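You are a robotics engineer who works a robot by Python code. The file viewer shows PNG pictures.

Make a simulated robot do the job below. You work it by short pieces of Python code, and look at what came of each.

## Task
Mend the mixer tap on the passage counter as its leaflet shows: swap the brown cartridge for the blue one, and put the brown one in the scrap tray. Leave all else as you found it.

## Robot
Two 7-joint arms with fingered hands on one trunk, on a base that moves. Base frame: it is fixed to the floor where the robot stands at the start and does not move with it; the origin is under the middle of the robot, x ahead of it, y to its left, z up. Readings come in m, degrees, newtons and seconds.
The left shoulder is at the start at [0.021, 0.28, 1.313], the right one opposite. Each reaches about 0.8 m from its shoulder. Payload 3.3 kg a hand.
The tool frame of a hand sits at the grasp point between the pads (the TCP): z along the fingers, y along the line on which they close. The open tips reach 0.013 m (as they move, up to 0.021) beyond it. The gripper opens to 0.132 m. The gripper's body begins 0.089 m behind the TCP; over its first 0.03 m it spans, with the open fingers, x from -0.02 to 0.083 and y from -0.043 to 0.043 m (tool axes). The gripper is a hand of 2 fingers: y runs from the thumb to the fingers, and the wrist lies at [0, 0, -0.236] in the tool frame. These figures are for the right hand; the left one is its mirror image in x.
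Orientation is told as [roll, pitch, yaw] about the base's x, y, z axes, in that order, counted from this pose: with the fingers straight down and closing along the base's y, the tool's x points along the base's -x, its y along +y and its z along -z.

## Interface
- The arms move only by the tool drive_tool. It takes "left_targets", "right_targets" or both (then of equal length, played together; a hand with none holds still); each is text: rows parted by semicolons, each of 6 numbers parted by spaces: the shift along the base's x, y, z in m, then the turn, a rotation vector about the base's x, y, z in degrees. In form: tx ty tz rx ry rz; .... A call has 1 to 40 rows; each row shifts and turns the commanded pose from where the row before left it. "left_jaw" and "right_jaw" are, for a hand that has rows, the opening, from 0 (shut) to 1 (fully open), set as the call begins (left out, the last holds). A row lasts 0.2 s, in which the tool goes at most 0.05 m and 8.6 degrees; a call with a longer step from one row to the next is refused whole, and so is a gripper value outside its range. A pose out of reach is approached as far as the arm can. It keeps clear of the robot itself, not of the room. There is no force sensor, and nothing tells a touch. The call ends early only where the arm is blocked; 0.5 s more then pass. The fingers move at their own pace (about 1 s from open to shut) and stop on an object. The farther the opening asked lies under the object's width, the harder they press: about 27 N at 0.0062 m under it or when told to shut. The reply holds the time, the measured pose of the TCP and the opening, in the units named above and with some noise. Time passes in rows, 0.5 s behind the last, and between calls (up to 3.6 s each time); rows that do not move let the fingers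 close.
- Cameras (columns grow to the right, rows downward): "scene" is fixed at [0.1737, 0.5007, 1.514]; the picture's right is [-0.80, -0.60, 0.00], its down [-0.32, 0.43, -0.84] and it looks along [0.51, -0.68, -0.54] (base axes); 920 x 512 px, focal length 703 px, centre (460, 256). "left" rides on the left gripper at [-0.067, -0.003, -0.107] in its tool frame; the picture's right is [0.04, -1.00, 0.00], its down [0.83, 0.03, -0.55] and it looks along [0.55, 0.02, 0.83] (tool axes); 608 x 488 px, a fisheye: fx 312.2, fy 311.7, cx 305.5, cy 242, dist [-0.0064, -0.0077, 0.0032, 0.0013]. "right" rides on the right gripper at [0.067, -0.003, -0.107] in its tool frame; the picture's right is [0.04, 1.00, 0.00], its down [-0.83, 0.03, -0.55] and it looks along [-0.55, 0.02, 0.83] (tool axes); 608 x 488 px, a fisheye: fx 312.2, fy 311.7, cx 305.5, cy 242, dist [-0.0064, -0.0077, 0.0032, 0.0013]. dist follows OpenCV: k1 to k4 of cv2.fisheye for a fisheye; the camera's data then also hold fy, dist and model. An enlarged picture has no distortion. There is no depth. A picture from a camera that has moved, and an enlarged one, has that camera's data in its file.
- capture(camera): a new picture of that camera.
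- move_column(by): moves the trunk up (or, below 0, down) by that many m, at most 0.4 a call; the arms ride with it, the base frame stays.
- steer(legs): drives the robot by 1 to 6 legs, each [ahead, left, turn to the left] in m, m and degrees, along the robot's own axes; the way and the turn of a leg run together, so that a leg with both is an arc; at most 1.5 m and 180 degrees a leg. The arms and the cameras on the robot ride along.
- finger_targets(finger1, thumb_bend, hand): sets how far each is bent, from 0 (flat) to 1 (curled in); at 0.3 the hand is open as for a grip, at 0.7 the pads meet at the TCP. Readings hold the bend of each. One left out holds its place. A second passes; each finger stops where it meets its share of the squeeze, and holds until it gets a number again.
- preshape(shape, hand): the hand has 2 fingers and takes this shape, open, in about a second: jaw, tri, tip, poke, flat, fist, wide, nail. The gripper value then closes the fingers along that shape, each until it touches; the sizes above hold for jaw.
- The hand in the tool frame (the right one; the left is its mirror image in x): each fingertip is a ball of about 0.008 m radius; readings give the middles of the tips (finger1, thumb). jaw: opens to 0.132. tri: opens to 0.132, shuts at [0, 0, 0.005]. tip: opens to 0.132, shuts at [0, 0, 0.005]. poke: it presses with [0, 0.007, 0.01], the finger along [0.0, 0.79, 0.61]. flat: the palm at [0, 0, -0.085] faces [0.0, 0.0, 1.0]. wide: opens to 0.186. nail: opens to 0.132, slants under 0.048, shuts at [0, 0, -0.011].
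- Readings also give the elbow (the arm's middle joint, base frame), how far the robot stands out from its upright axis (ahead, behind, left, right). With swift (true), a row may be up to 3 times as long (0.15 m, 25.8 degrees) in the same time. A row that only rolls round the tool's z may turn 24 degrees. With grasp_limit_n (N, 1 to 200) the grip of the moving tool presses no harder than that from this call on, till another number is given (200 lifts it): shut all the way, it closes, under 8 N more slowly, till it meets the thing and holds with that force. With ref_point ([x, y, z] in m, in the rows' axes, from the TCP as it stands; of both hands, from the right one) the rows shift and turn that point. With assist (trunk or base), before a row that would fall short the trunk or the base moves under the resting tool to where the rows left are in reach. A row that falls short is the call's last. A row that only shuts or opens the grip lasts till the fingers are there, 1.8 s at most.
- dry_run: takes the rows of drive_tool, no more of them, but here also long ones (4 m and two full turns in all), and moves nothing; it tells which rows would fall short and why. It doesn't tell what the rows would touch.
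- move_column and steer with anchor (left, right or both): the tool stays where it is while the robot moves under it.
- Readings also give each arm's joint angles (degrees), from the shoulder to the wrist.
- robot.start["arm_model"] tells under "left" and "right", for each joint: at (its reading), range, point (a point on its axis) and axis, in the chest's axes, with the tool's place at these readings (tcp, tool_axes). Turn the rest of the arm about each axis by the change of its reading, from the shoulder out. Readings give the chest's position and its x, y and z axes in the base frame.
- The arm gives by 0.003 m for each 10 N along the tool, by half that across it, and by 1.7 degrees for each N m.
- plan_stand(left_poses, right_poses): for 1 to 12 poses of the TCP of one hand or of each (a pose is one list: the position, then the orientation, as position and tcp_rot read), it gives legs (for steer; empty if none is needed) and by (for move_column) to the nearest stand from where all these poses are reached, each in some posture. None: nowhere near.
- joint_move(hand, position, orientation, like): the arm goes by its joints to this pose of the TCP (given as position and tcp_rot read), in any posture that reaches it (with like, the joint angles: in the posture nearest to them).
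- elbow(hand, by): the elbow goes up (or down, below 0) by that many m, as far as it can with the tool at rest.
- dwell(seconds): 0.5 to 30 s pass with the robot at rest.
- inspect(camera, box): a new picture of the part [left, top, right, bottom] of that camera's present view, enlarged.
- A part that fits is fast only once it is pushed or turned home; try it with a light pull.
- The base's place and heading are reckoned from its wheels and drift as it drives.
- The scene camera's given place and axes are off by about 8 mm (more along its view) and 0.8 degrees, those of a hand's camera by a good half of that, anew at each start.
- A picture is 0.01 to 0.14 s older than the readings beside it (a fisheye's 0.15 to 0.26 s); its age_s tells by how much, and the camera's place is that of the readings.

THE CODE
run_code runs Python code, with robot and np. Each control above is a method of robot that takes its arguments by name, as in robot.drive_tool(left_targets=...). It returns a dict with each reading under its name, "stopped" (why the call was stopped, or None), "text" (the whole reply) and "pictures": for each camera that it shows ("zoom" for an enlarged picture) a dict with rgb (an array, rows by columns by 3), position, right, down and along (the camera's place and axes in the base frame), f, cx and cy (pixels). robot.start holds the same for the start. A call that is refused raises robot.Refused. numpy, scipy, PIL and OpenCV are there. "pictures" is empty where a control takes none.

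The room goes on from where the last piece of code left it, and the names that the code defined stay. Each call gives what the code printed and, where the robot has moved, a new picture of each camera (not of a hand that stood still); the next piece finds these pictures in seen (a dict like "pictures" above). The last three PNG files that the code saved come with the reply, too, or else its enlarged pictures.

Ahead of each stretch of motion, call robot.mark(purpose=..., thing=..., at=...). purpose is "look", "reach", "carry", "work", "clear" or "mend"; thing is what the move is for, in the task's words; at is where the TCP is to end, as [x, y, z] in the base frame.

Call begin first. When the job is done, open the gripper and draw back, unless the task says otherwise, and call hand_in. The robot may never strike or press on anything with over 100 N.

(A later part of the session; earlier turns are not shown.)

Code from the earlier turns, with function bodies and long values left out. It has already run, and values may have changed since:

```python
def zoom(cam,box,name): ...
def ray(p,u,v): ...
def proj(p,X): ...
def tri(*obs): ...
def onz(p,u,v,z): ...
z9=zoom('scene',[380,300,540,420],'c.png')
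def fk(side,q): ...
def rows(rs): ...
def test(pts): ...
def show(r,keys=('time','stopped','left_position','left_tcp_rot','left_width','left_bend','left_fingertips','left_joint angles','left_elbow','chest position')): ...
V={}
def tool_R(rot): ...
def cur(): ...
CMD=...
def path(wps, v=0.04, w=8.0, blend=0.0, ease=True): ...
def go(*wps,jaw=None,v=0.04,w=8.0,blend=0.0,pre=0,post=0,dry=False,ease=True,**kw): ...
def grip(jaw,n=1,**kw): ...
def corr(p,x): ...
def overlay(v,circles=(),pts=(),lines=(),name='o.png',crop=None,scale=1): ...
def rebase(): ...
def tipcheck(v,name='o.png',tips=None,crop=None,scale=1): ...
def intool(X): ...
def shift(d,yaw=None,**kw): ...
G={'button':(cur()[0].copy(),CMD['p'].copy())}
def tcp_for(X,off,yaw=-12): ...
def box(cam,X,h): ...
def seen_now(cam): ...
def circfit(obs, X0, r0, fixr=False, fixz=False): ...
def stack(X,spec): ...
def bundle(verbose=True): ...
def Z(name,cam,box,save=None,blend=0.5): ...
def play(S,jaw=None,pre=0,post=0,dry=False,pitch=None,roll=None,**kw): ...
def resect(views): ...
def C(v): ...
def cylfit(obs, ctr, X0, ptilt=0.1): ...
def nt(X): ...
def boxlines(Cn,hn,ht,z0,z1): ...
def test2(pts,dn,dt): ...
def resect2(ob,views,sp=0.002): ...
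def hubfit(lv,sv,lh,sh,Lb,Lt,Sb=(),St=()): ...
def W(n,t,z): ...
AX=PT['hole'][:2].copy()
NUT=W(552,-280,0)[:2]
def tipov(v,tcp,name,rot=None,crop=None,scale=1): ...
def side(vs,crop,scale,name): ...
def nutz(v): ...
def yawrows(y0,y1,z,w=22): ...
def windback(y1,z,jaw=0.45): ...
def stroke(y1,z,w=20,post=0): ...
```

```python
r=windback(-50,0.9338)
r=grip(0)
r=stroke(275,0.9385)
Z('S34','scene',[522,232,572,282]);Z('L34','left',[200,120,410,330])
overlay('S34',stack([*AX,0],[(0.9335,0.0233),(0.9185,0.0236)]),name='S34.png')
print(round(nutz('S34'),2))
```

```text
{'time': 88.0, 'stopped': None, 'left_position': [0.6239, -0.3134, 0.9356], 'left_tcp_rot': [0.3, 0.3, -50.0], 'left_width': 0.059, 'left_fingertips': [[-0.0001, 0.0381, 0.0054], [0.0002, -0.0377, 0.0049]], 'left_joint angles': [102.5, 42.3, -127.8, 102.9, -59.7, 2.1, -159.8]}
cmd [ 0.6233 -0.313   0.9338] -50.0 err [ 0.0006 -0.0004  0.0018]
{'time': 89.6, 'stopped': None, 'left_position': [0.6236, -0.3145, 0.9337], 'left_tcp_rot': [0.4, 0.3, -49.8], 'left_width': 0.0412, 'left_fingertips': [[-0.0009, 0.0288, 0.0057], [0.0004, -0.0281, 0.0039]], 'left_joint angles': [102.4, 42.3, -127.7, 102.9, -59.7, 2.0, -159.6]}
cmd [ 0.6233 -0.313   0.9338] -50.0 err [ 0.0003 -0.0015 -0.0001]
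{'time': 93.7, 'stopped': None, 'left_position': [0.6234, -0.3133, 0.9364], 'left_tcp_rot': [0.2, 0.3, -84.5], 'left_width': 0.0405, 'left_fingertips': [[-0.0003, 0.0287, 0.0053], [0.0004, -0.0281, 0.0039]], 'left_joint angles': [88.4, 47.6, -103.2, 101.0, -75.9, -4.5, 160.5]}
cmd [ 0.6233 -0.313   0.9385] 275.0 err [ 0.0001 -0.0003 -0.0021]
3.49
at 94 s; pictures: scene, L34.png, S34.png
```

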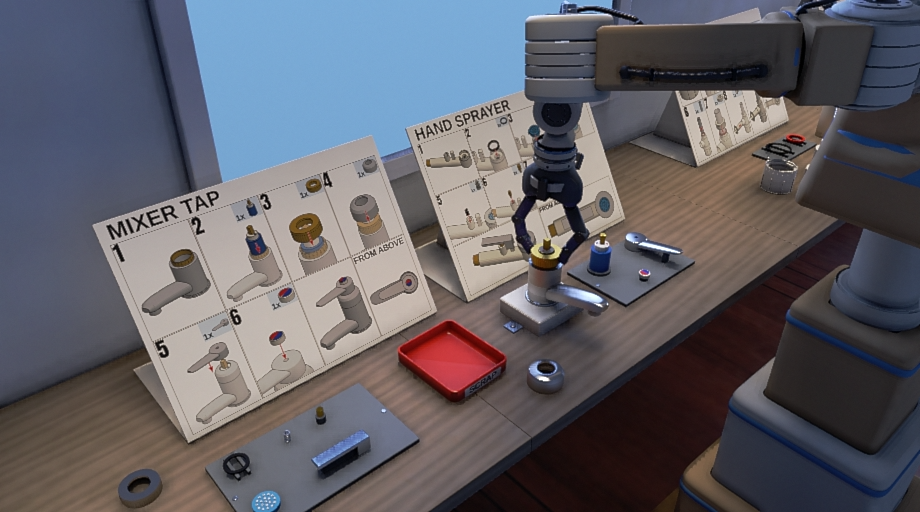

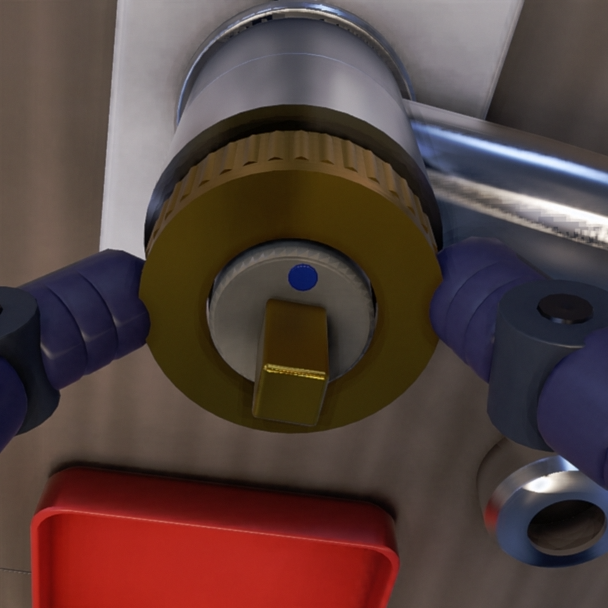

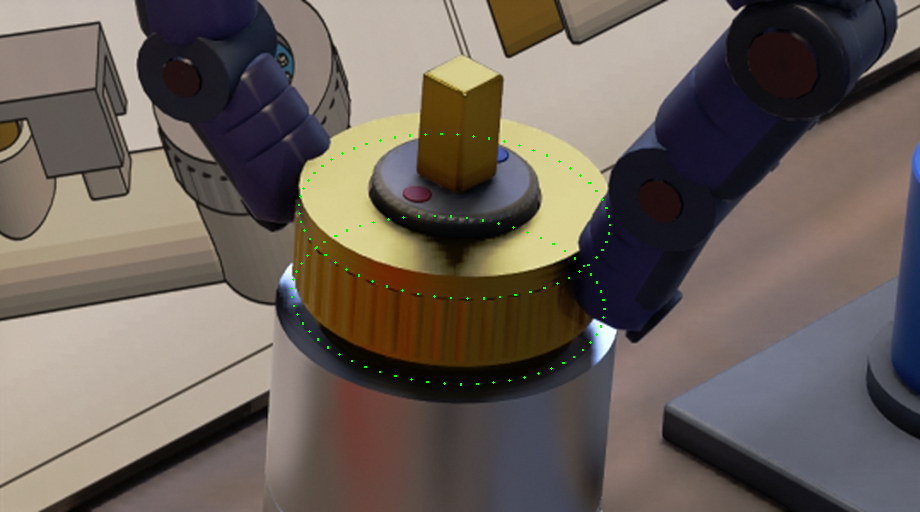

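```python
tot=965;h=3.49
for k in range(3):
    zg=0.9315+h/1000
    r=windback(-50,zg);r=grip(0);r=stroke(275,zg+0.005);tot+=325
    Z('S35','scene',[522,232,572,282]);h2=nutz('S35');print('total',tot,'rise',h2)
    free=h2-h>2.0;h=h2
    if free or r['stopped']: break
Z('L35','left',[200,120,410,330])
overlay('S35',stack([*AX,0],[(0.9335,0.0233),(0.9185,0.0236)]),name='S35.png')
```

```text
{'time': 97.6, 'stopped': None, 'left_position': [0.624, -0.3131, 0.935], 'left_tcp_rot': [0.2, 0.0, -50.3], 'left_width': 0.059, 'left_fingertips': [[-0.0006, 0.0378, 0.0054], [-0.0004, -0.0379, 0.0046]], 'left_joint angles': [102.9, 42.7, -128.1, 103.0, -59.3, 2.4, -160.4]}
cmd [ 0.6233 -0.313   0.935 ] -50.0 err [ 0.0007 -0.0001  0.    ]
{'time': 99.5, 'stopped': None, 'left_position': [0.6248, -0.3127, 0.9349], 'left_tcp_rot': [0.1, 0.1, -50.0], 'left_width': 0.0402, 'left_fingertips': [[-0.0004, 0.0285, 0.0057], [-0.0006, -0.0278, 0.004]], 'left_joint angles': [102.8, 42.7, -128.1, 103.1, -59.2, 2.3, -160.1]}
cmd [ 0.6233 -0.313   0.935 ] -50.0 err [ 0.0015  0.0003 -0.0001]
{'time': 103.7, 'stopped': None, 'left_position': [0.6236, -0.3128, 0.9396], 'left_tcp_rot': [0.2, -0.1, -84.5], 'left_width': 0.0394, 'left_fingertips': [[-0.0004, 0.0285, 0.0057], [-0.0006, -0.0278, 0.004]], 'left_joint angles': [92.8, 47.6, -108.0, 102.2, -73.6, -2.1, 161.5]}
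cmd [ 0.6233 -0.313   0.94  ] 275.0 err [ 0.0003  0.0002 -0.0004]
total 1290 rise 2.7424086464230575
{'time': 107.4, 'stopped': None, 'left_position': [0.6234, -0.3121, 0.9358], 'left_tcp_rot': [-0.1, 0.1, -49.9], 'left_width': 0.0597, 'left_fingertips': [[0.0002, 0.0385, 0.0049], [0.0002, -0.0395, 0.0049]], 'left_joint angles': [103.9, 43.0, -127.9, 103.7, -60.0, 3.0, -159.8]}
cmd [ 0.6233 -0.313   0.9342] -50.0 err [0.0001 0.0009 0.0016]
{'time': 108.8, 'stopped': None, 'left_position': [0.6229, -0.313, 0.9351], 'left_tcp_rot': [0.0, 0.1, -49.6], 'left_width': 0.0412, 'left_fingertips': [[-0.0001, 0.0282, 0.0053], [0.0004, -0.0283, 0.0043]], 'left_joint angles': [103.8, 43.1, -127.9, 103.7, -60.0, 2.9, -159.5]}
cmd [ 0.6233 -0.313   0.9342] -50.0 err [-0.0004  0.      0.0009]
{'time': 113.1, 'stopped': None, 'left_position': [0.6247, -0.3118, 0.9401], 'left_tcp_rot': [-0.3, 0.0, -84.7], 'left_width': 0.0406, 'left_fingertips': [[-0.0001, 0.0282, 0.0053], [0.0004, -0.0283, 0.0043]], 'left_joint angles': [91.5, 47.3, -107.2, 101.1, -73.8, -2.4, 160.7]}
cmd [ 0.6233 -0.313   0.9392] 275.0 err [0.0014 0.0012 0.0009]
total 1615 rise 2.190457097032879
{'time': 117.0, 'stopped': None, 'left_position': [0.6242, -0.3128, 0.9337], 'left_tcp_rot': [0.2, 0.3, -50.0], 'left_width': 0.0601, 'left_fingertips': [[-0.0005, 0.0378, 0.0056], [0.0001, -0.0398, 0.0034]], 'left_joint angles': [103.8, 41.5, -130.7, 102.7, -57.4, 3.1, -159.5]}
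cmd [ 0.6233 -0.313   0.9337] -50.0 err [0.0009 0.0002 0.    ]
{'time': 118.5, 'stopped': None, 'left_position': [0.6237, -0.3131, 0.9338], 'left_tcp_rot': [0.2, 0.5, -49.8], 'left_width': 0.0412, 'left_fingertips': [[-0.0001, 0.0268, 0.0049], [-0.0001, -0.0277, 0.0038]], 'left_joint angles': [103.8, 41.5, -130.7, 102.8, -57.4, 3.0, -159.4]}
cmd [ 0.6233 -0.313   0.9337] -50.0 err [ 0.0004 -0.0001  0.0001]
{'time': 123.0, 'stopped': None, 'left_position': [0.6244, -0.313, 0.9388], 'left_tcp_rot': [0.1, 0.0, -84.6], 'left_width': 0.0412, 'left_fingertips': [[0.0, 0.0277, 0.005], [-0.0001, -0.0277, 0.0038]], 'left_joint angles': [92.6, 47.4, -107.6, 102.0, -74.1, -2.1, 161.6]}
cmd [ 0.6233 -0.313   0.9387] 275.0 err [0.0011 0.     0.0001]
total 1940 rise 2.2516309412861215
at 123 s; pictures: scene, L35.png, S35.png
```

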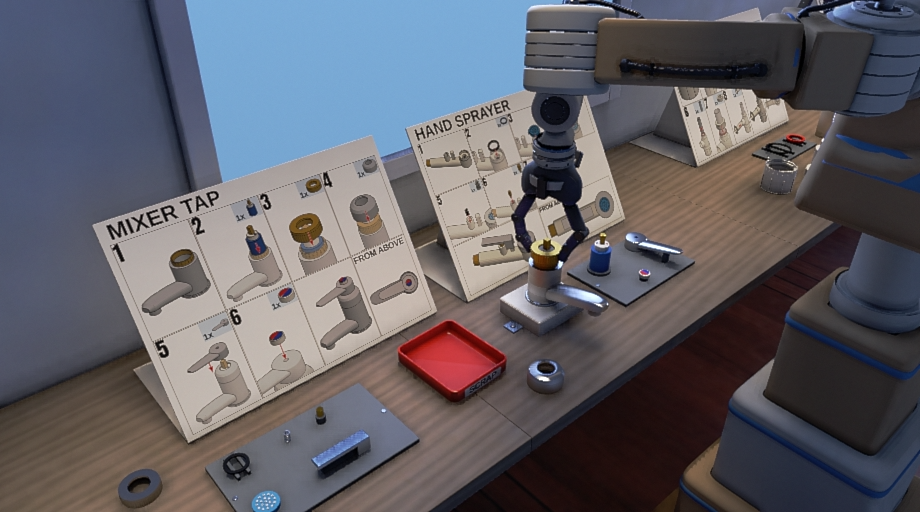

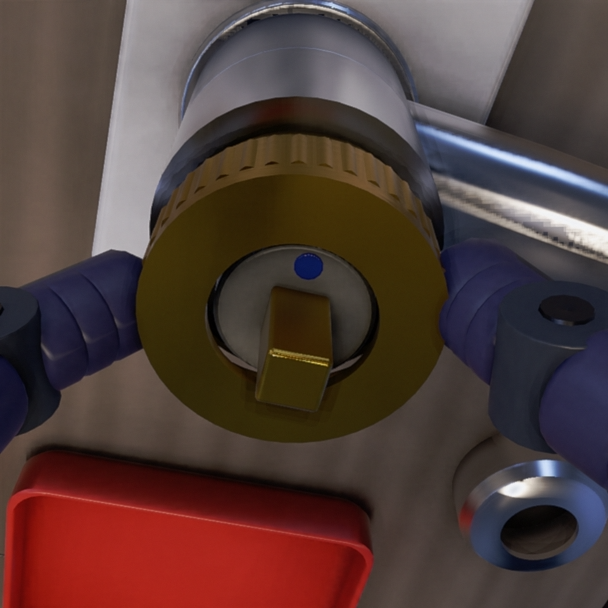

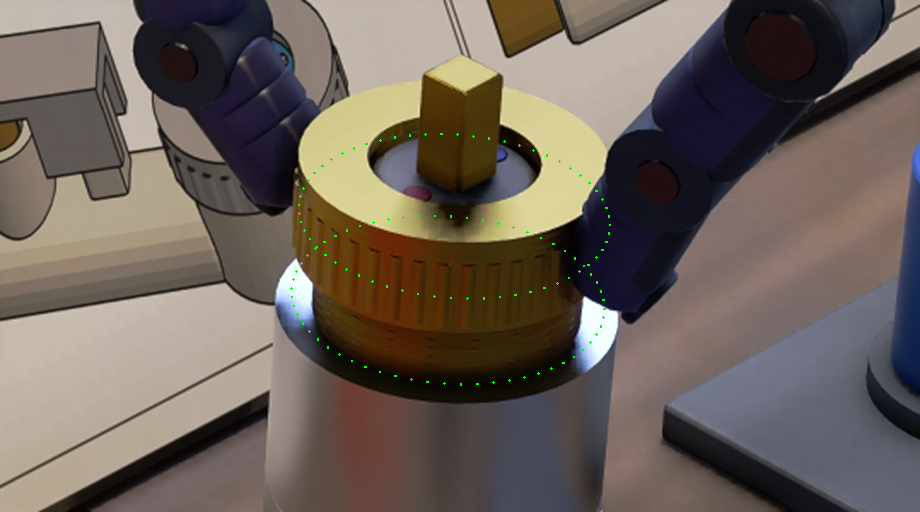

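```python
overlay('S35',stack([*AX,0],[(0.943,0.0233),(0.928,0.0236),(0.9165,0.0205)]),name='a.png')
test2([(*AX,0.985,275),(0.55,-0.35,0.985,200),(*NUT,0.93,168),(*NUT,0.835,168)],0,0)
robot.mark(purpose='carry',thing='nut of the mixer tap',at=[*NUT,0.836])
r=go((*AX,0.983,275),v=0.015)
r=go((0.53,-0.365,0.985,200),(*NUT,0.93,168),(*NUT,0.86,168),(*NUT,0.842,168),blend=0.03,v=0.035,post=1)
Z('S36','scene',box('scene',[*NUT,0.84],36));Z('S36b','scene',[522,232,572,282])
```

```text
every row is in reach
{'time': 125.2, 'stopped': None, 'left_position': [0.6239, -0.313, 0.9835], 'left_tcp_rot': [0.2, 0.1, -84.8], 'left_width': 0.0412, 'left_fingertips': [[0.0, 0.0277, 0.005], [-0.0001, -0.0277, 0.0038]], 'left_joint angles': [103.6, 47.1, -114.5, 106.0, -73.4, 4.3, 165.0]}
cmd [ 0.6233 -0.313   0.983 ] 275.0 err [0.0006 0.     0.0005]
{'time': 129.0, 'stopped': None, 'left_position': [0.4842, -0.3883, 0.8417], 'left_tcp_rot': [0.2, 0.1, 168.4], 'left_width': 0.041, 'left_fingertips': [[0.0, 0.0277, 0.005], [-0.0001, -0.0277, 0.0038]], 'left_joint angles': [78.2, 31.1, -122.5, 117.0, -58.4, -26.4, 81.7]}
cmd [ 0.4831 -0.387   0.842 ] 168.0 err [ 0.0011 -0.0013 -0.0003]
at 129 s; pictures: scene, left, a.png, S36.png, S36b.png
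```

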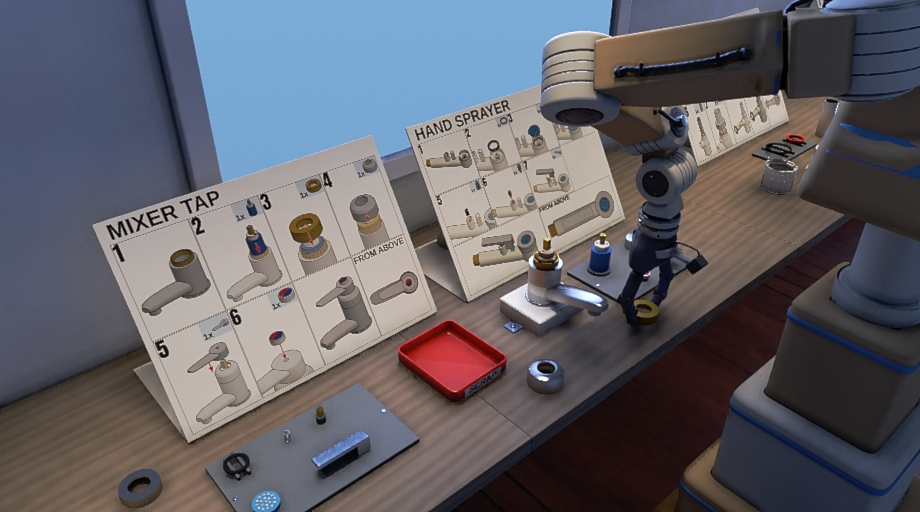

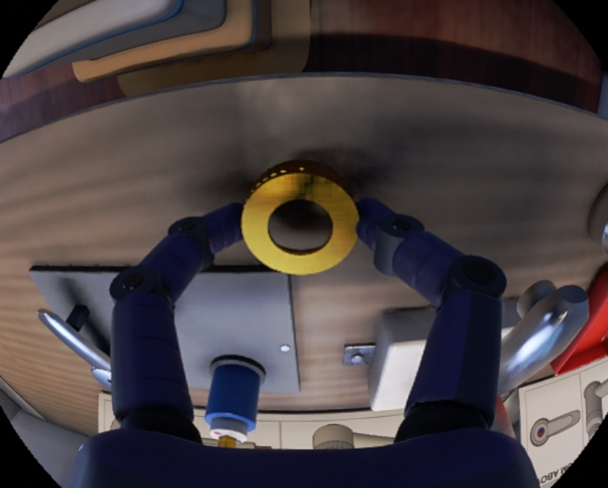

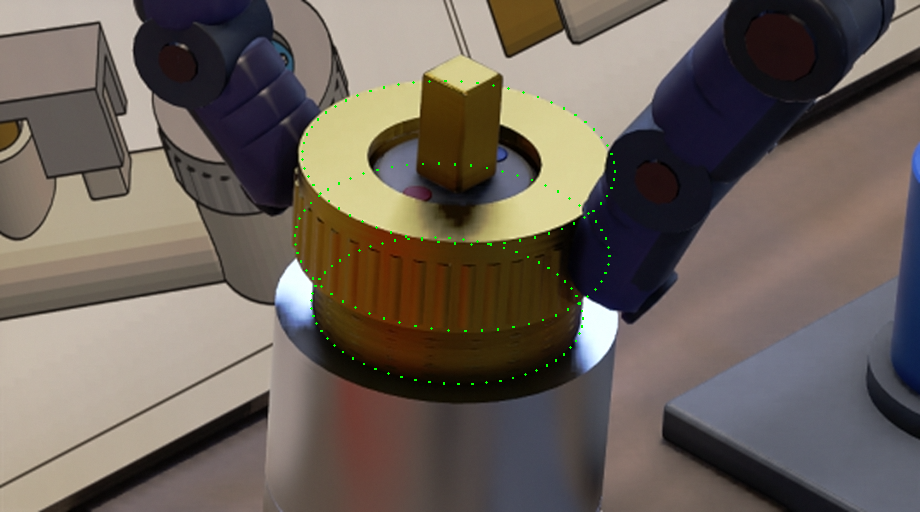

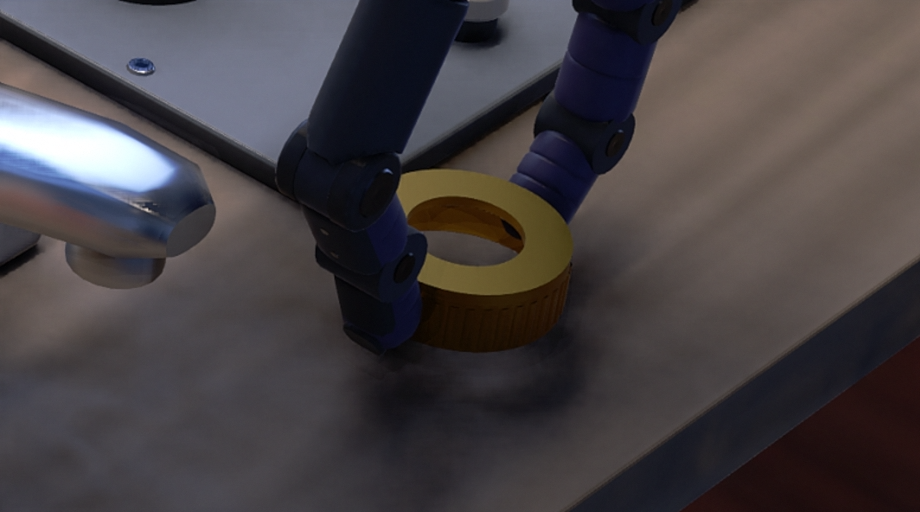

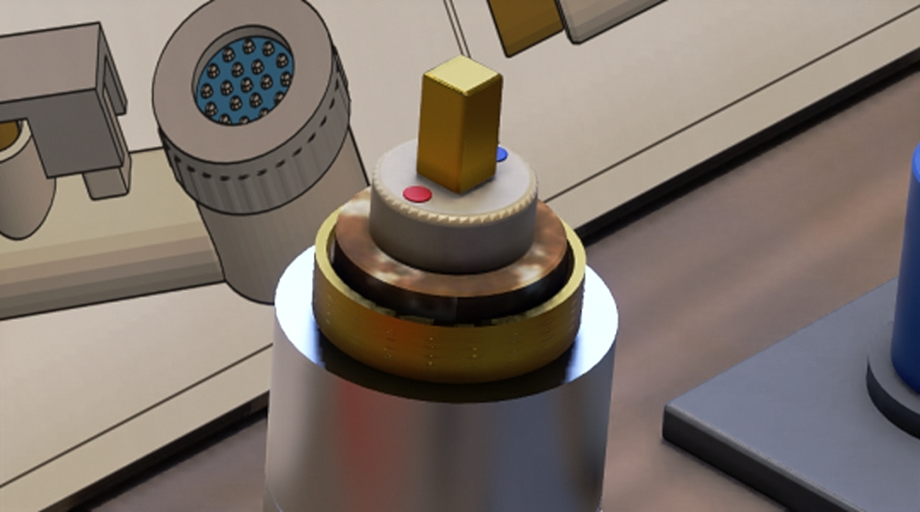

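```python
r=shift([0,0,-0.0065],v=0.003)
robot.mark(purpose='clear',thing='nut of the mixer tap',at=[*NUT,0.836])
r=grip(0.45)
Z('L37','left',[200,120,410,330]);Z('S37','scene',box('scene',[*NUT,0.84],36))
G['nutrest']=CMD['p'].copy()
cs=stack([*AX,0],[(0.9405,0.0123),(0.930,0.0125),(0.930,0.0175),(0.9265,0.0205),(0.9265,0.0185)])
overlay('S36b',cs,name='a.png')
```

```text
{'time': 130.1, 'stopped': None, 'left_position': [0.4839, -0.3885, 0.8351], 'left_tcp_rot': [0.2, 0.2, 168.5], 'left_width': 0.041, 'left_fingertips': [[0.0, 0.0277, 0.005], [-0.0001, -0.0277, 0.0038]], 'left_joint angles': [77.2, 31.1, -122.6, 116.0, -57.5, -26.9, 80.6]}
cmd [ 0.4831 -0.387   0.8355] 168.0 err [ 0.0008 -0.0015 -0.0004]
{'time': 131.2, 'stopped': None, 'left_position': [0.4842, -0.3882, 0.835], 'left_tcp_rot': [0.2, 0.2, 168.5], 'left_width': 0.06, 'left_fingertips': [[0.0003, 0.0386, 0.0045], [-0.0007, -0.0393, 0.0038]], 'left_joint angles': [77.2, 31.2, -122.7, 115.9, -57.5, -26.9, 80.5]}
cmd [ 0.4831 -0.387   0.8355] 168.0 err [ 0.0011 -0.0012 -0.0005]
at 131 s; pictures: scene, left, L37.png, S37.png, a.png
```

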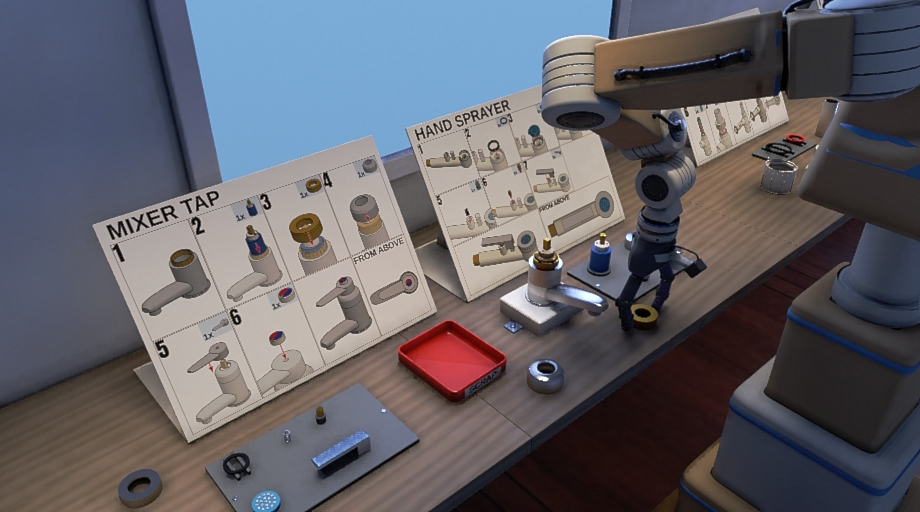

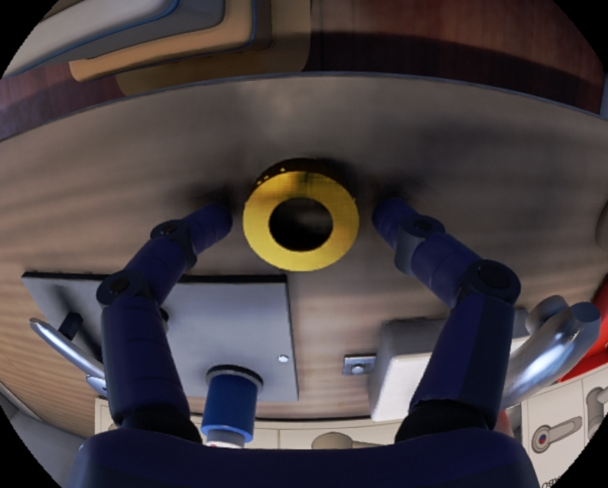

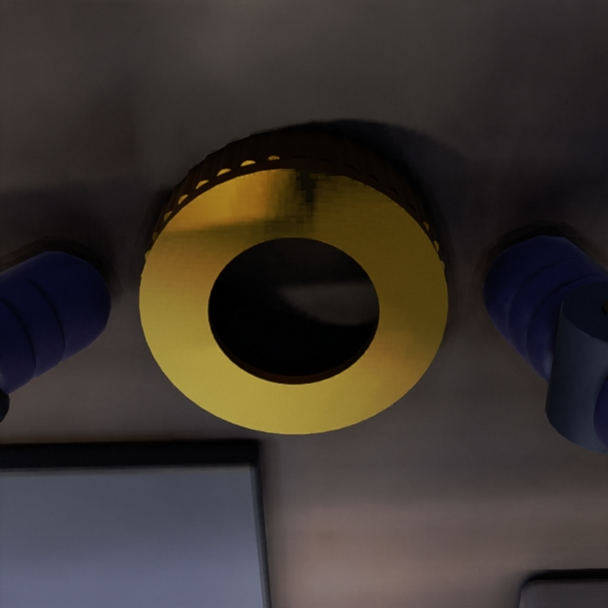

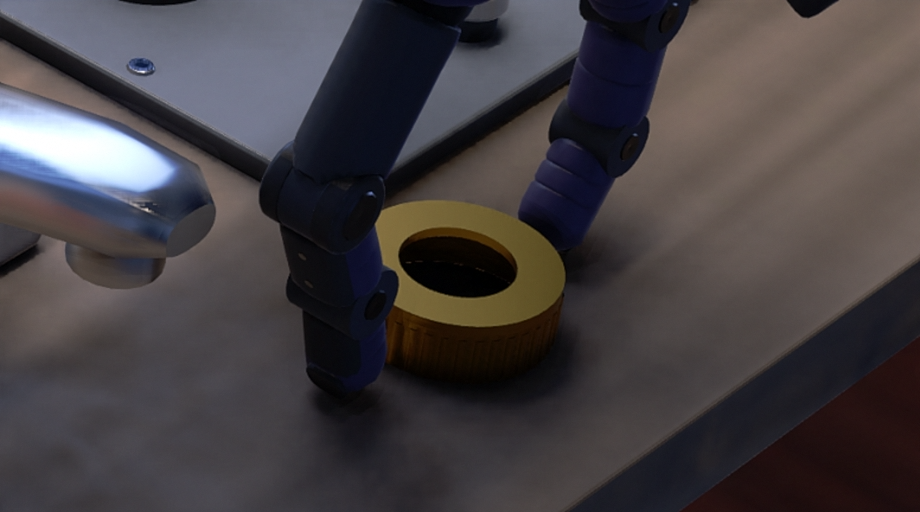

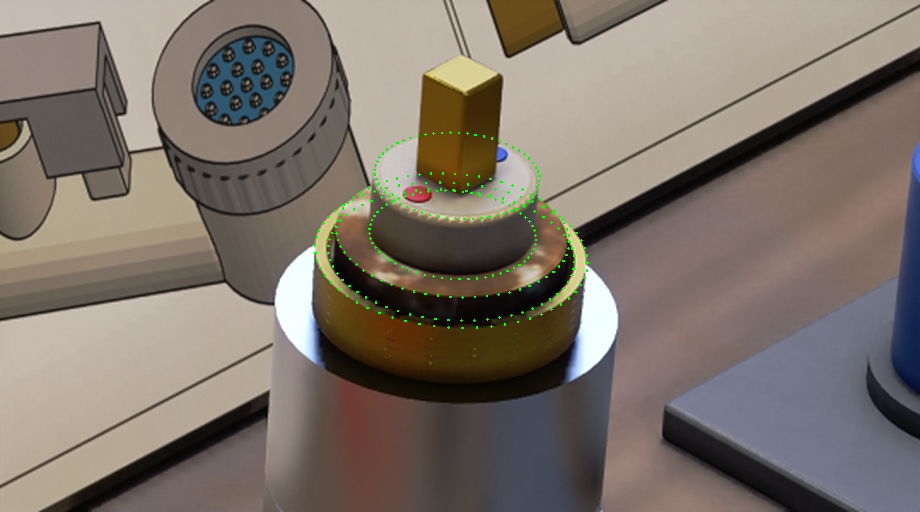

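```python
robot.mark(purpose='reach',thing='brown cartridge',at=[*AX,0.9575])
r=go((*NUT,0.88,168),v=0.03,ease=False) if False else None
S=path([(*NUT,0.93,168),(0.54,-0.36,0.992,168),(*AX,0.995,168),(*AX,0.975,168),(*AX,0.9578,168)],v=0.035,blend=0.03)
r=play(S[:3])
r=play(S[3:],jaw=0.2,post=1)
Z('L38','left',[200,120,410,330]);Z('S38','scene',[522,222,572,272])
```

```text
{'time': 132.3, 'stopped': None, 'left_position': [0.484, -0.3867, 0.9163], 'left_tcp_rot': [0.4, 0.3, 168.4], 'left_width': 0.0594, 'left_fingertips': [[0.0003, 0.0386, 0.0045], [-0.0002, -0.0383, 0.0052]], 'left_joint angles': [89.1, 33.4, -117.4, 130.1, -68.1, -18.9, 93.6]}
cmd [ 0.4844 -0.3864  0.9149] 168.0 err [-0.0004 -0.0003  0.0014]
{'time': 134.2, 'stopped': None, 'left_position': [0.623, -0.3124, 0.9573], 'left_tcp_rot': [0.2, 0.1, 168.4], 'left_width': 0.0272, 'left_fingertips': [[-0.0003, 0.0204, 0.0056], [-0.0007, -0.021, 0.0038]], 'left_joint angles': [100.3, 46.2, -118.4, 104.1, -67.5, 1.6, 56.7]}
cmd [ 0.6233 -0.313   0.9578] 168.0 err [-0.0003  0.0006 -0.0005]
at 134 s; pictures: scene, left, L38.png, S38.png
```

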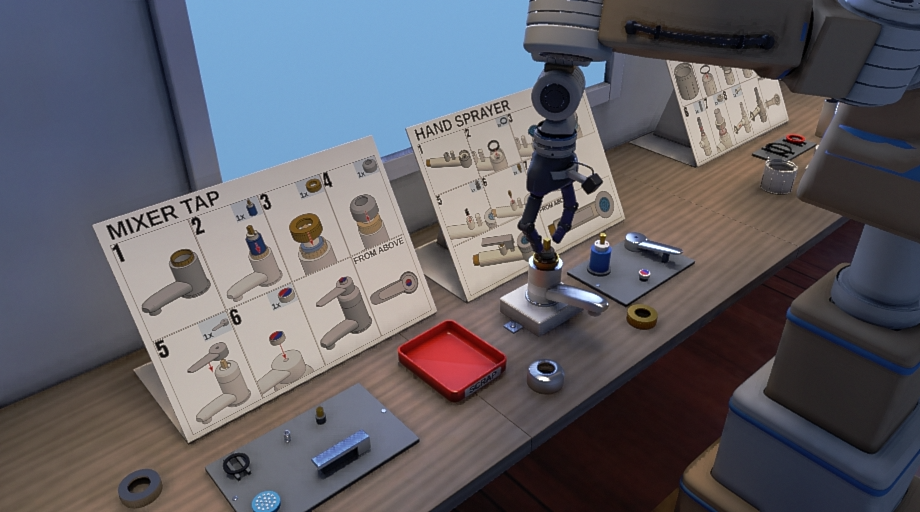

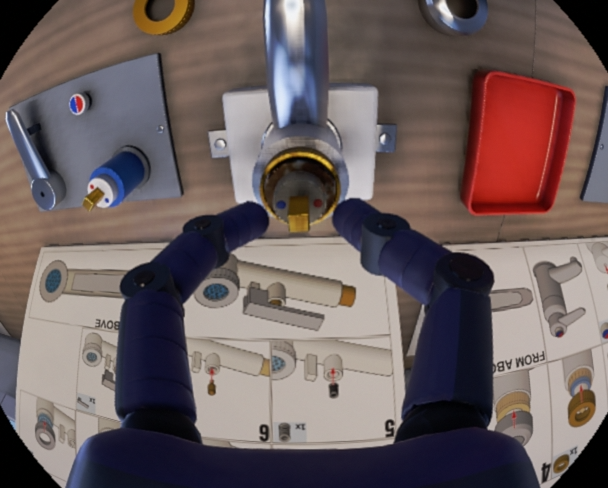

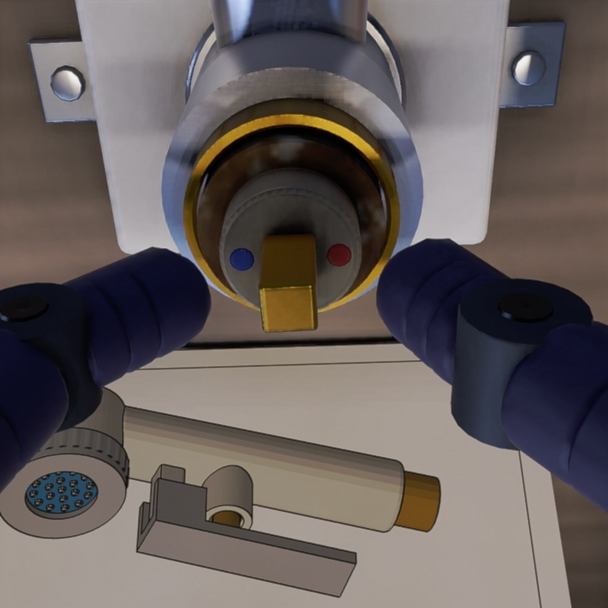

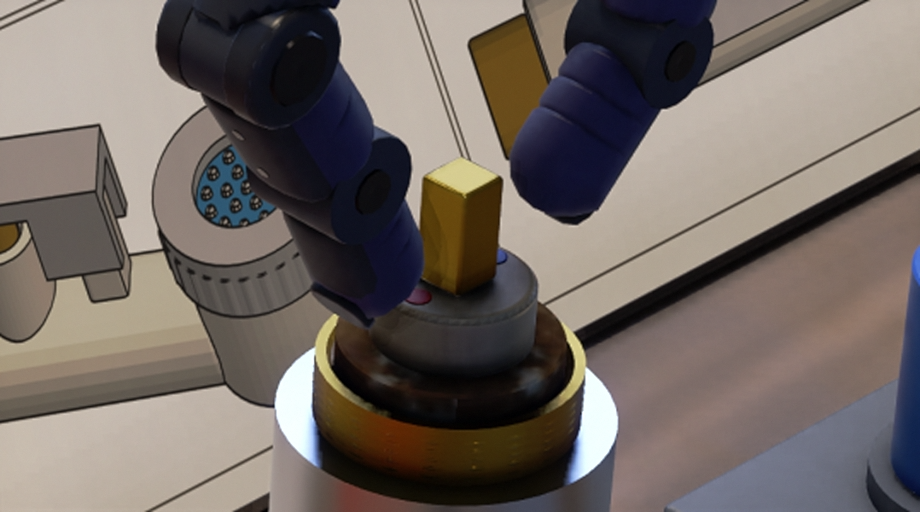

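```python
r=grip(0,grasp_limit_n=25)
Z('L39','left',[200,120,410,330]);Z('S39','scene',[522,222,572,272])
G['cart']=CMD['p'].copy()
robot.mark(purpose='work',thing='brown cartridge',at=[*AX,1.02])
r=go((*AX,1.02,168),v=0.008,post=1)
Z('S40','scene',[495,185,605,285])
```

```text
{'time': 135.9, 'stopped': None, 'left_position': [0.6231, -0.3124, 0.9569], 'left_tcp_rot': [0.3, 0.2, 168.4], 'left_width': 0.0058, 'left_fingertips': [[-0.0001, 0.009, 0.0052], [-0.0004, -0.0093, 0.0047]], 'left_joint angles': [100.2, 46.3, -118.4, 104.1, -67.4, 1.5, 56.7]}
cmd [ 0.6233 -0.313   0.9578] 168.0 err [-0.0002  0.0006 -0.0009]
{'time': 138.2, 'stopped': None, 'left_position': [0.6234, -0.3135, 1.0202], 'left_tcp_rot': [0.2, 0.2, 168.4], 'left_width': 0.0058, 'left_fingertips': [[-0.0001, 0.009, 0.0052], [-0.0004, -0.0093, 0.0047]], 'left_joint angles': [110.3, 46.7, -118.8, 107.8, -72.2, 8.5, 59.4]}
cmd [ 0.6233 -0.313   1.02  ] 168.0 err [ 0.0001 -0.0005  0.0002]
at 138 s; pictures: scene, left, L39.png, S39.png, S40.png
```

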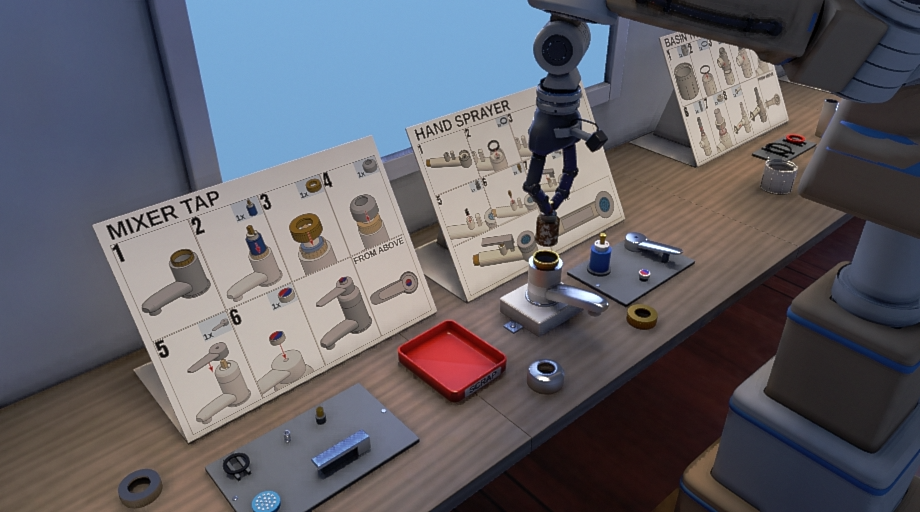

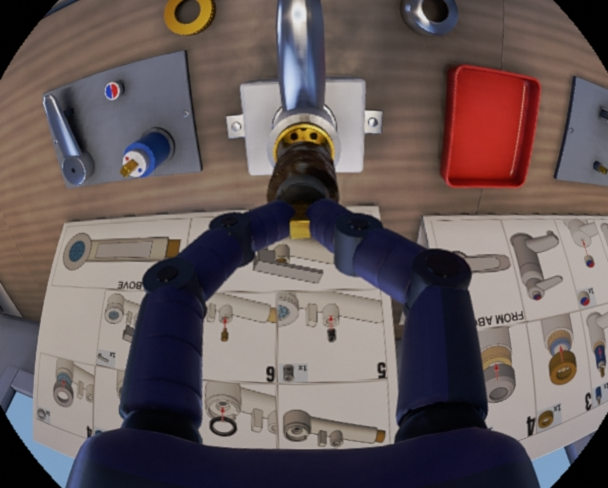

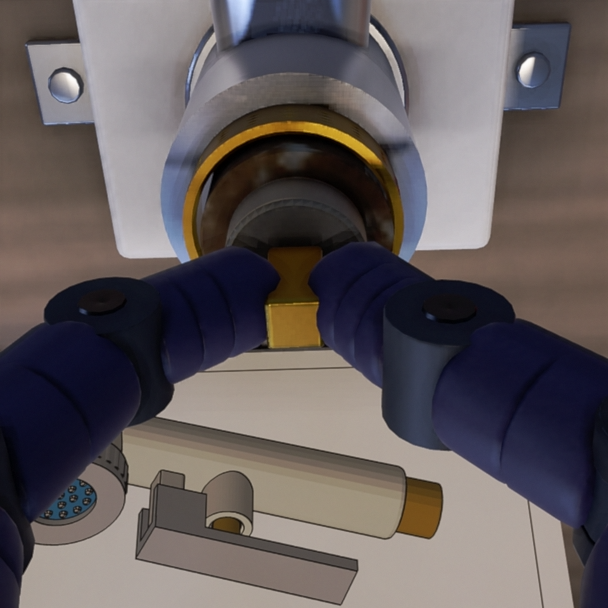

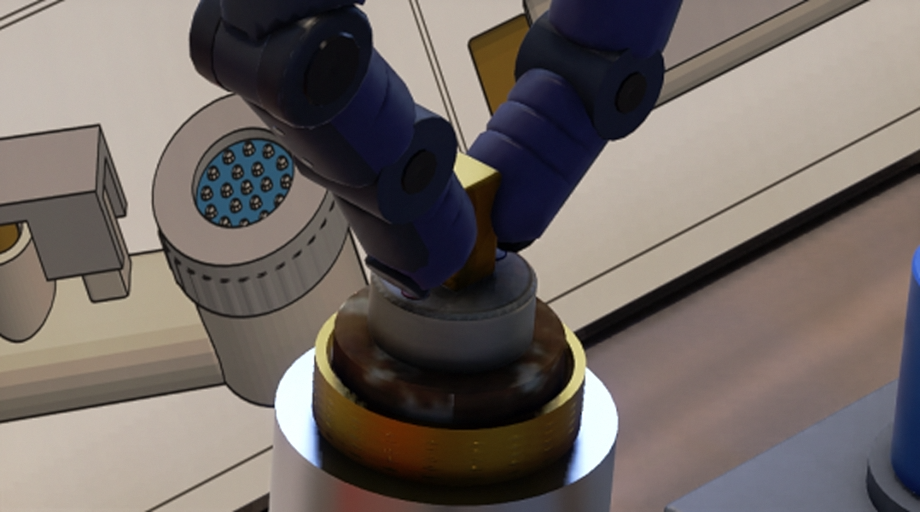

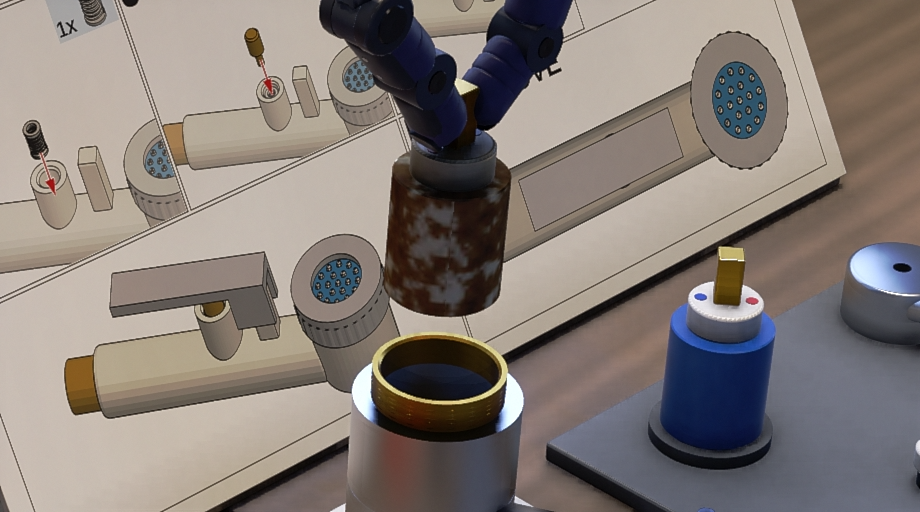

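```python
Z('L40','left',[260,100,345,185]);Z('L40b','left',[200,120,410,330])
cs=stack([*AX,0],[(0.9265,0.0205),(0.9265,0.0183),(0.9927,0.0175),(0.952,0.0175)])
overlay('S40',cs,name='a.png',crop=(330,60,570,440),scale=2)
print([nt(onz(C(dict(z9,cam='scene')),u,v,0.824)) for u,v in [(413,140),(430,275)]])
```

```text
[array([ 0.7286, -0.0268,  0.824 ]), array([0.6684, 0.0167, 0.824 ])]
at 138 s; pictures: L40.png, L40b.png, a.png
```

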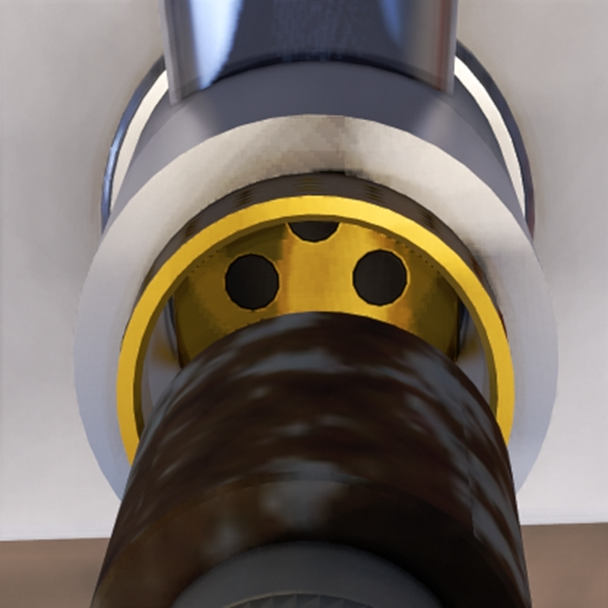

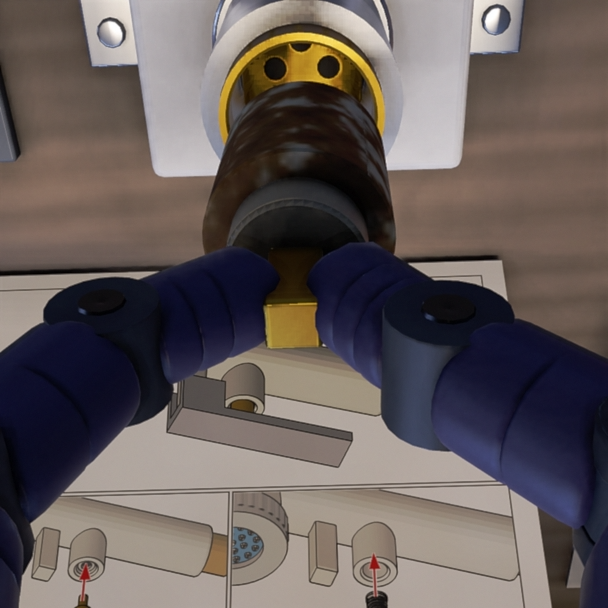

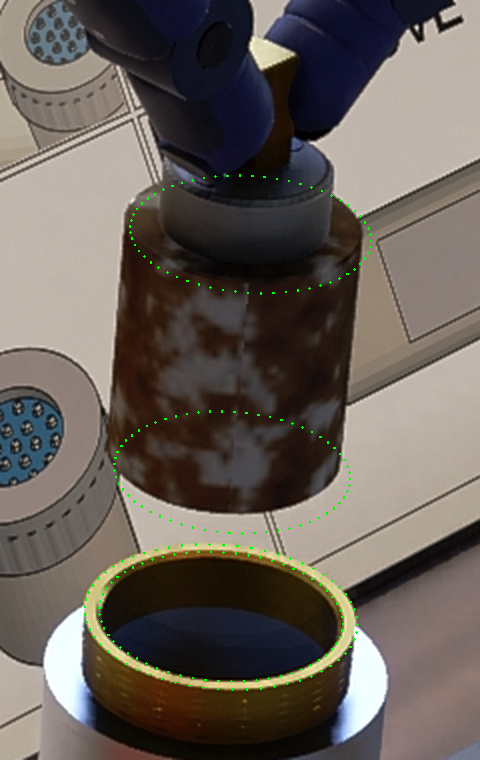

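```python
TR=W(668,12,0)[:2];print(TR)
test2([(*TR,1.02,168),(*TR,0.885,168)],0,0)
robot.mark(purpose='carry',thing='brown cartridge',at=[*TR,0.89])
r=go((*(0.5*(TR+AX)),1.02,168),(*TR,0.97,168),(*TR,0.92,168),(*TR,0.897,168),blend=0.04,v=0.035,post=1)
Z('S41','scene',box('scene',[*TR,0.85],42))
overlay('S41',stack([*TR,0],[(0.824,0.0175),(0.8325,0.0175)]),name='S41.png')
```

```text
[ 0.6564 -0.1249]
every row is in reach
{'time': 141.4, 'stopped': None, 'left_position': [0.6558, -0.1241, 0.8987], 'left_tcp_rot': [0.3, 0.2, 168.4], 'left_width': 0.0059, 'left_fingertips': [[-0.0001, 0.009, 0.0052], [-0.0004, -0.0093, 0.0047]], 'left_joint angles': [90.3, 61.4, -120.3, 74.5, -60.2, 7.9, 15.4]}
cmd [ 0.6564 -0.1249  0.897 ] 168.0 err [-0.0006  0.0008  0.0017]
at 141 s; pictures: scene, left, S41.png
```

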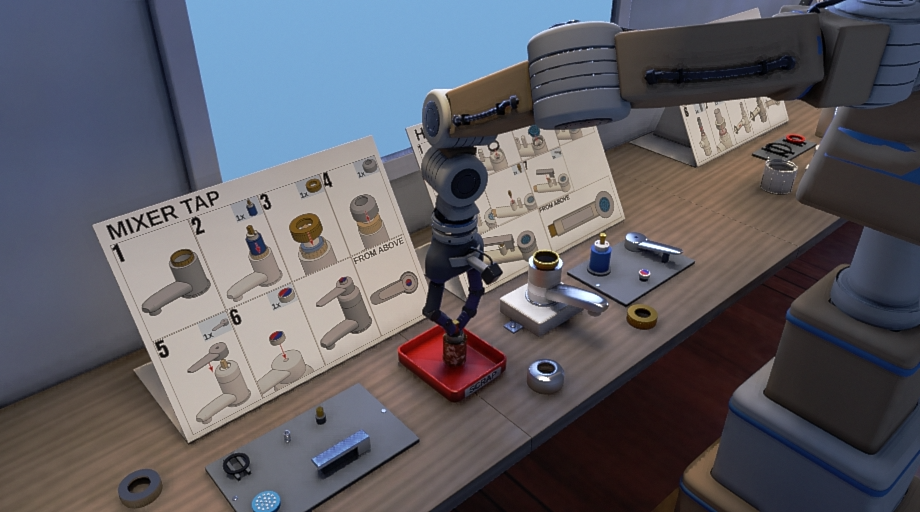

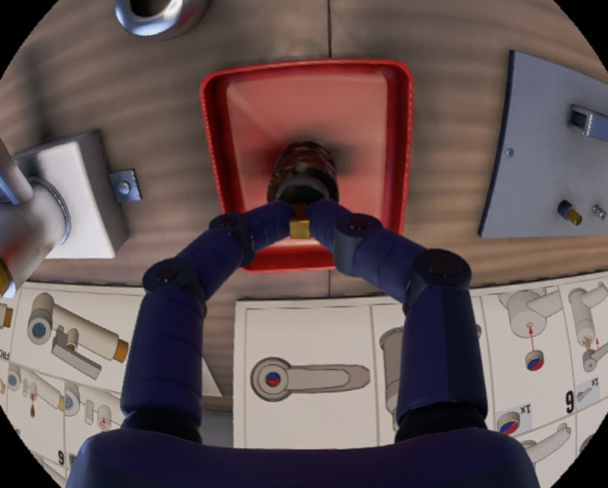

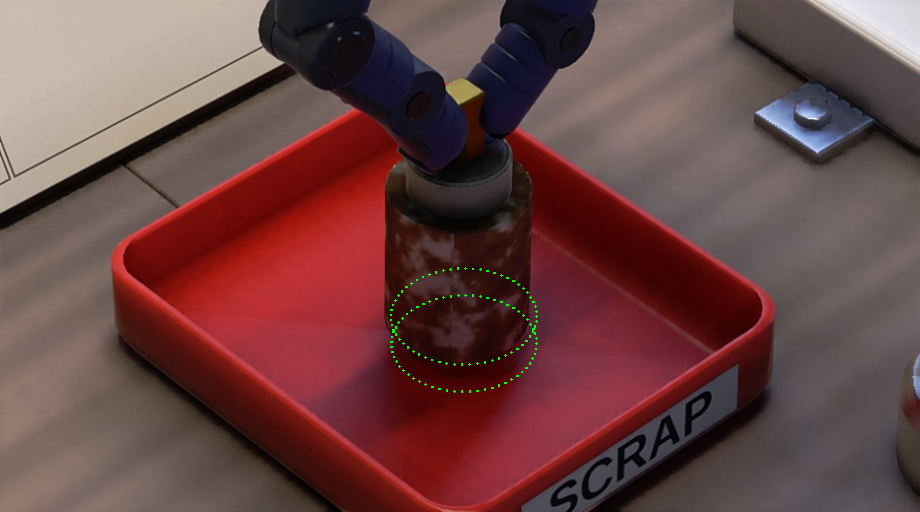

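```python
r=shift([0,0,-0.0075],v=0.003)
Z('S42','scene',box('scene',[*TR,0.85],42))
overlay('S42',stack([*TR,0],[(0.824,0.0175)]),name='S42.png')
```

```text
{'time': 142.7, 'stopped': None, 'left_position': [0.6566, -0.1253, 0.8915], 'left_tcp_rot': [0.2, 0.2, 168.4], 'left_width': 0.0064, 'left_fingertips': [[0.0002, 0.009, 0.0041], [-0.0001, -0.0097, 0.0033]], 'left_joint angles': [89.3, 60.9, -120.3, 73.6, -59.4, 8.1, 15.4]}
cmd [ 0.6564 -0.1249  0.8895] 168.0 err [ 0.0002 -0.0004  0.002 ]
at 143 s; pictures: scene, left, S42.png
```

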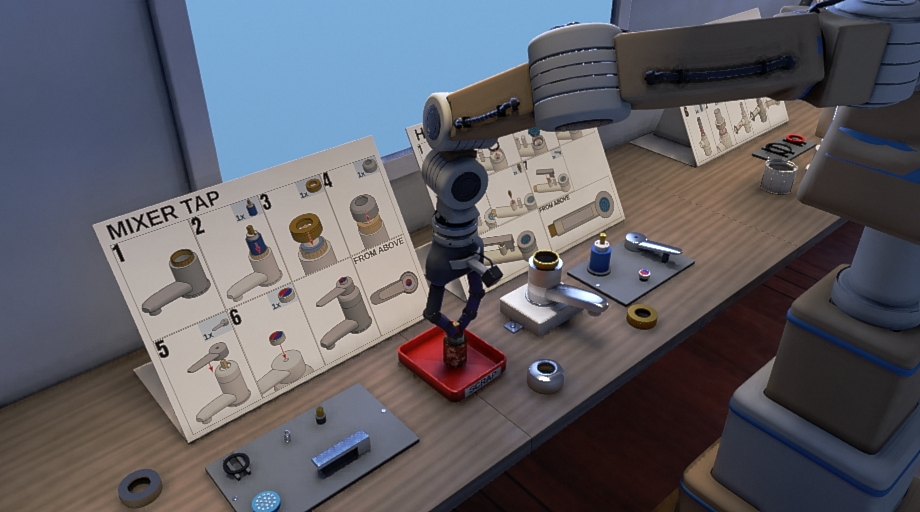

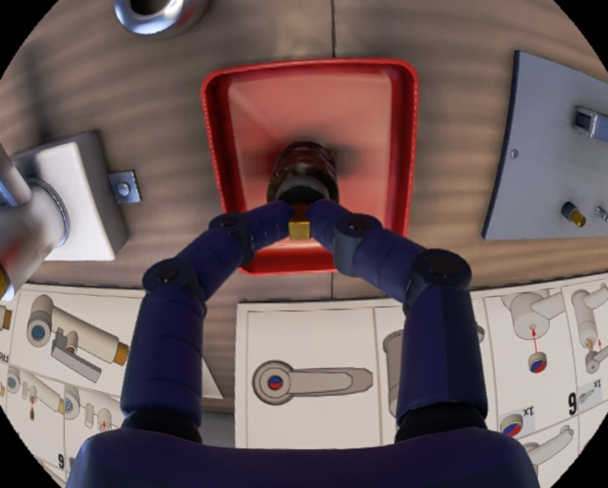

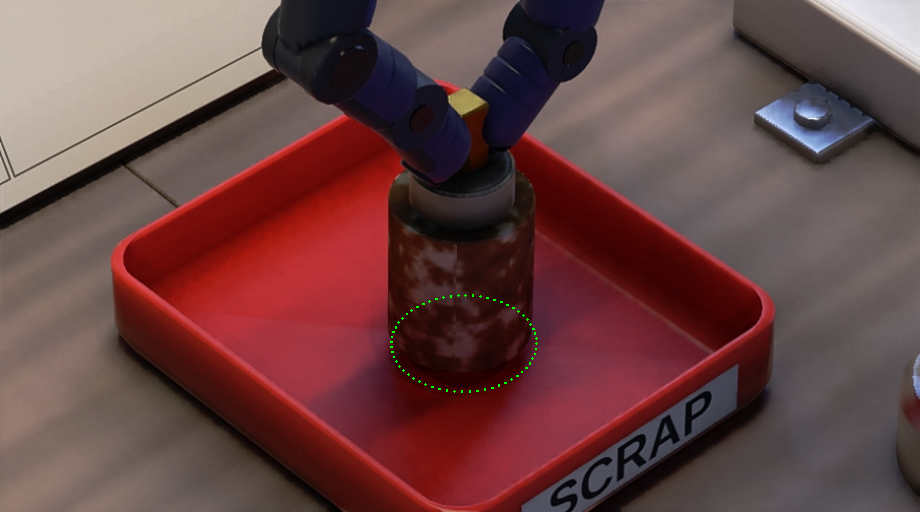

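```python
robot.mark(purpose='clear',thing='brown cartridge',at=[*TR,0.893])
r=shift([0,0,0.003],jaw=0.22,post=2)
Z('S43','scene',box('scene',[*TR,0.85],42))
```

```text
{'time': 143.7, 'stopped': None, 'left_position': [0.657, -0.1252, 0.8916], 'left_tcp_rot': [0.3, 0.1, 168.4], 'left_width': 0.0316, 'left_fingertips': [[-0.0001, 0.0232, 0.0047], [-0.0002, -0.023, 0.0043]], 'left_joint angles': [89.4, 61.0, -120.2, 73.8, -59.5, 8.0, 15.4]}
cmd [ 0.6564 -0.1249  0.8925] 168.0 err [ 0.0006 -0.0003 -0.0009]
at 144 s; pictures: scene, left, S43.png
```

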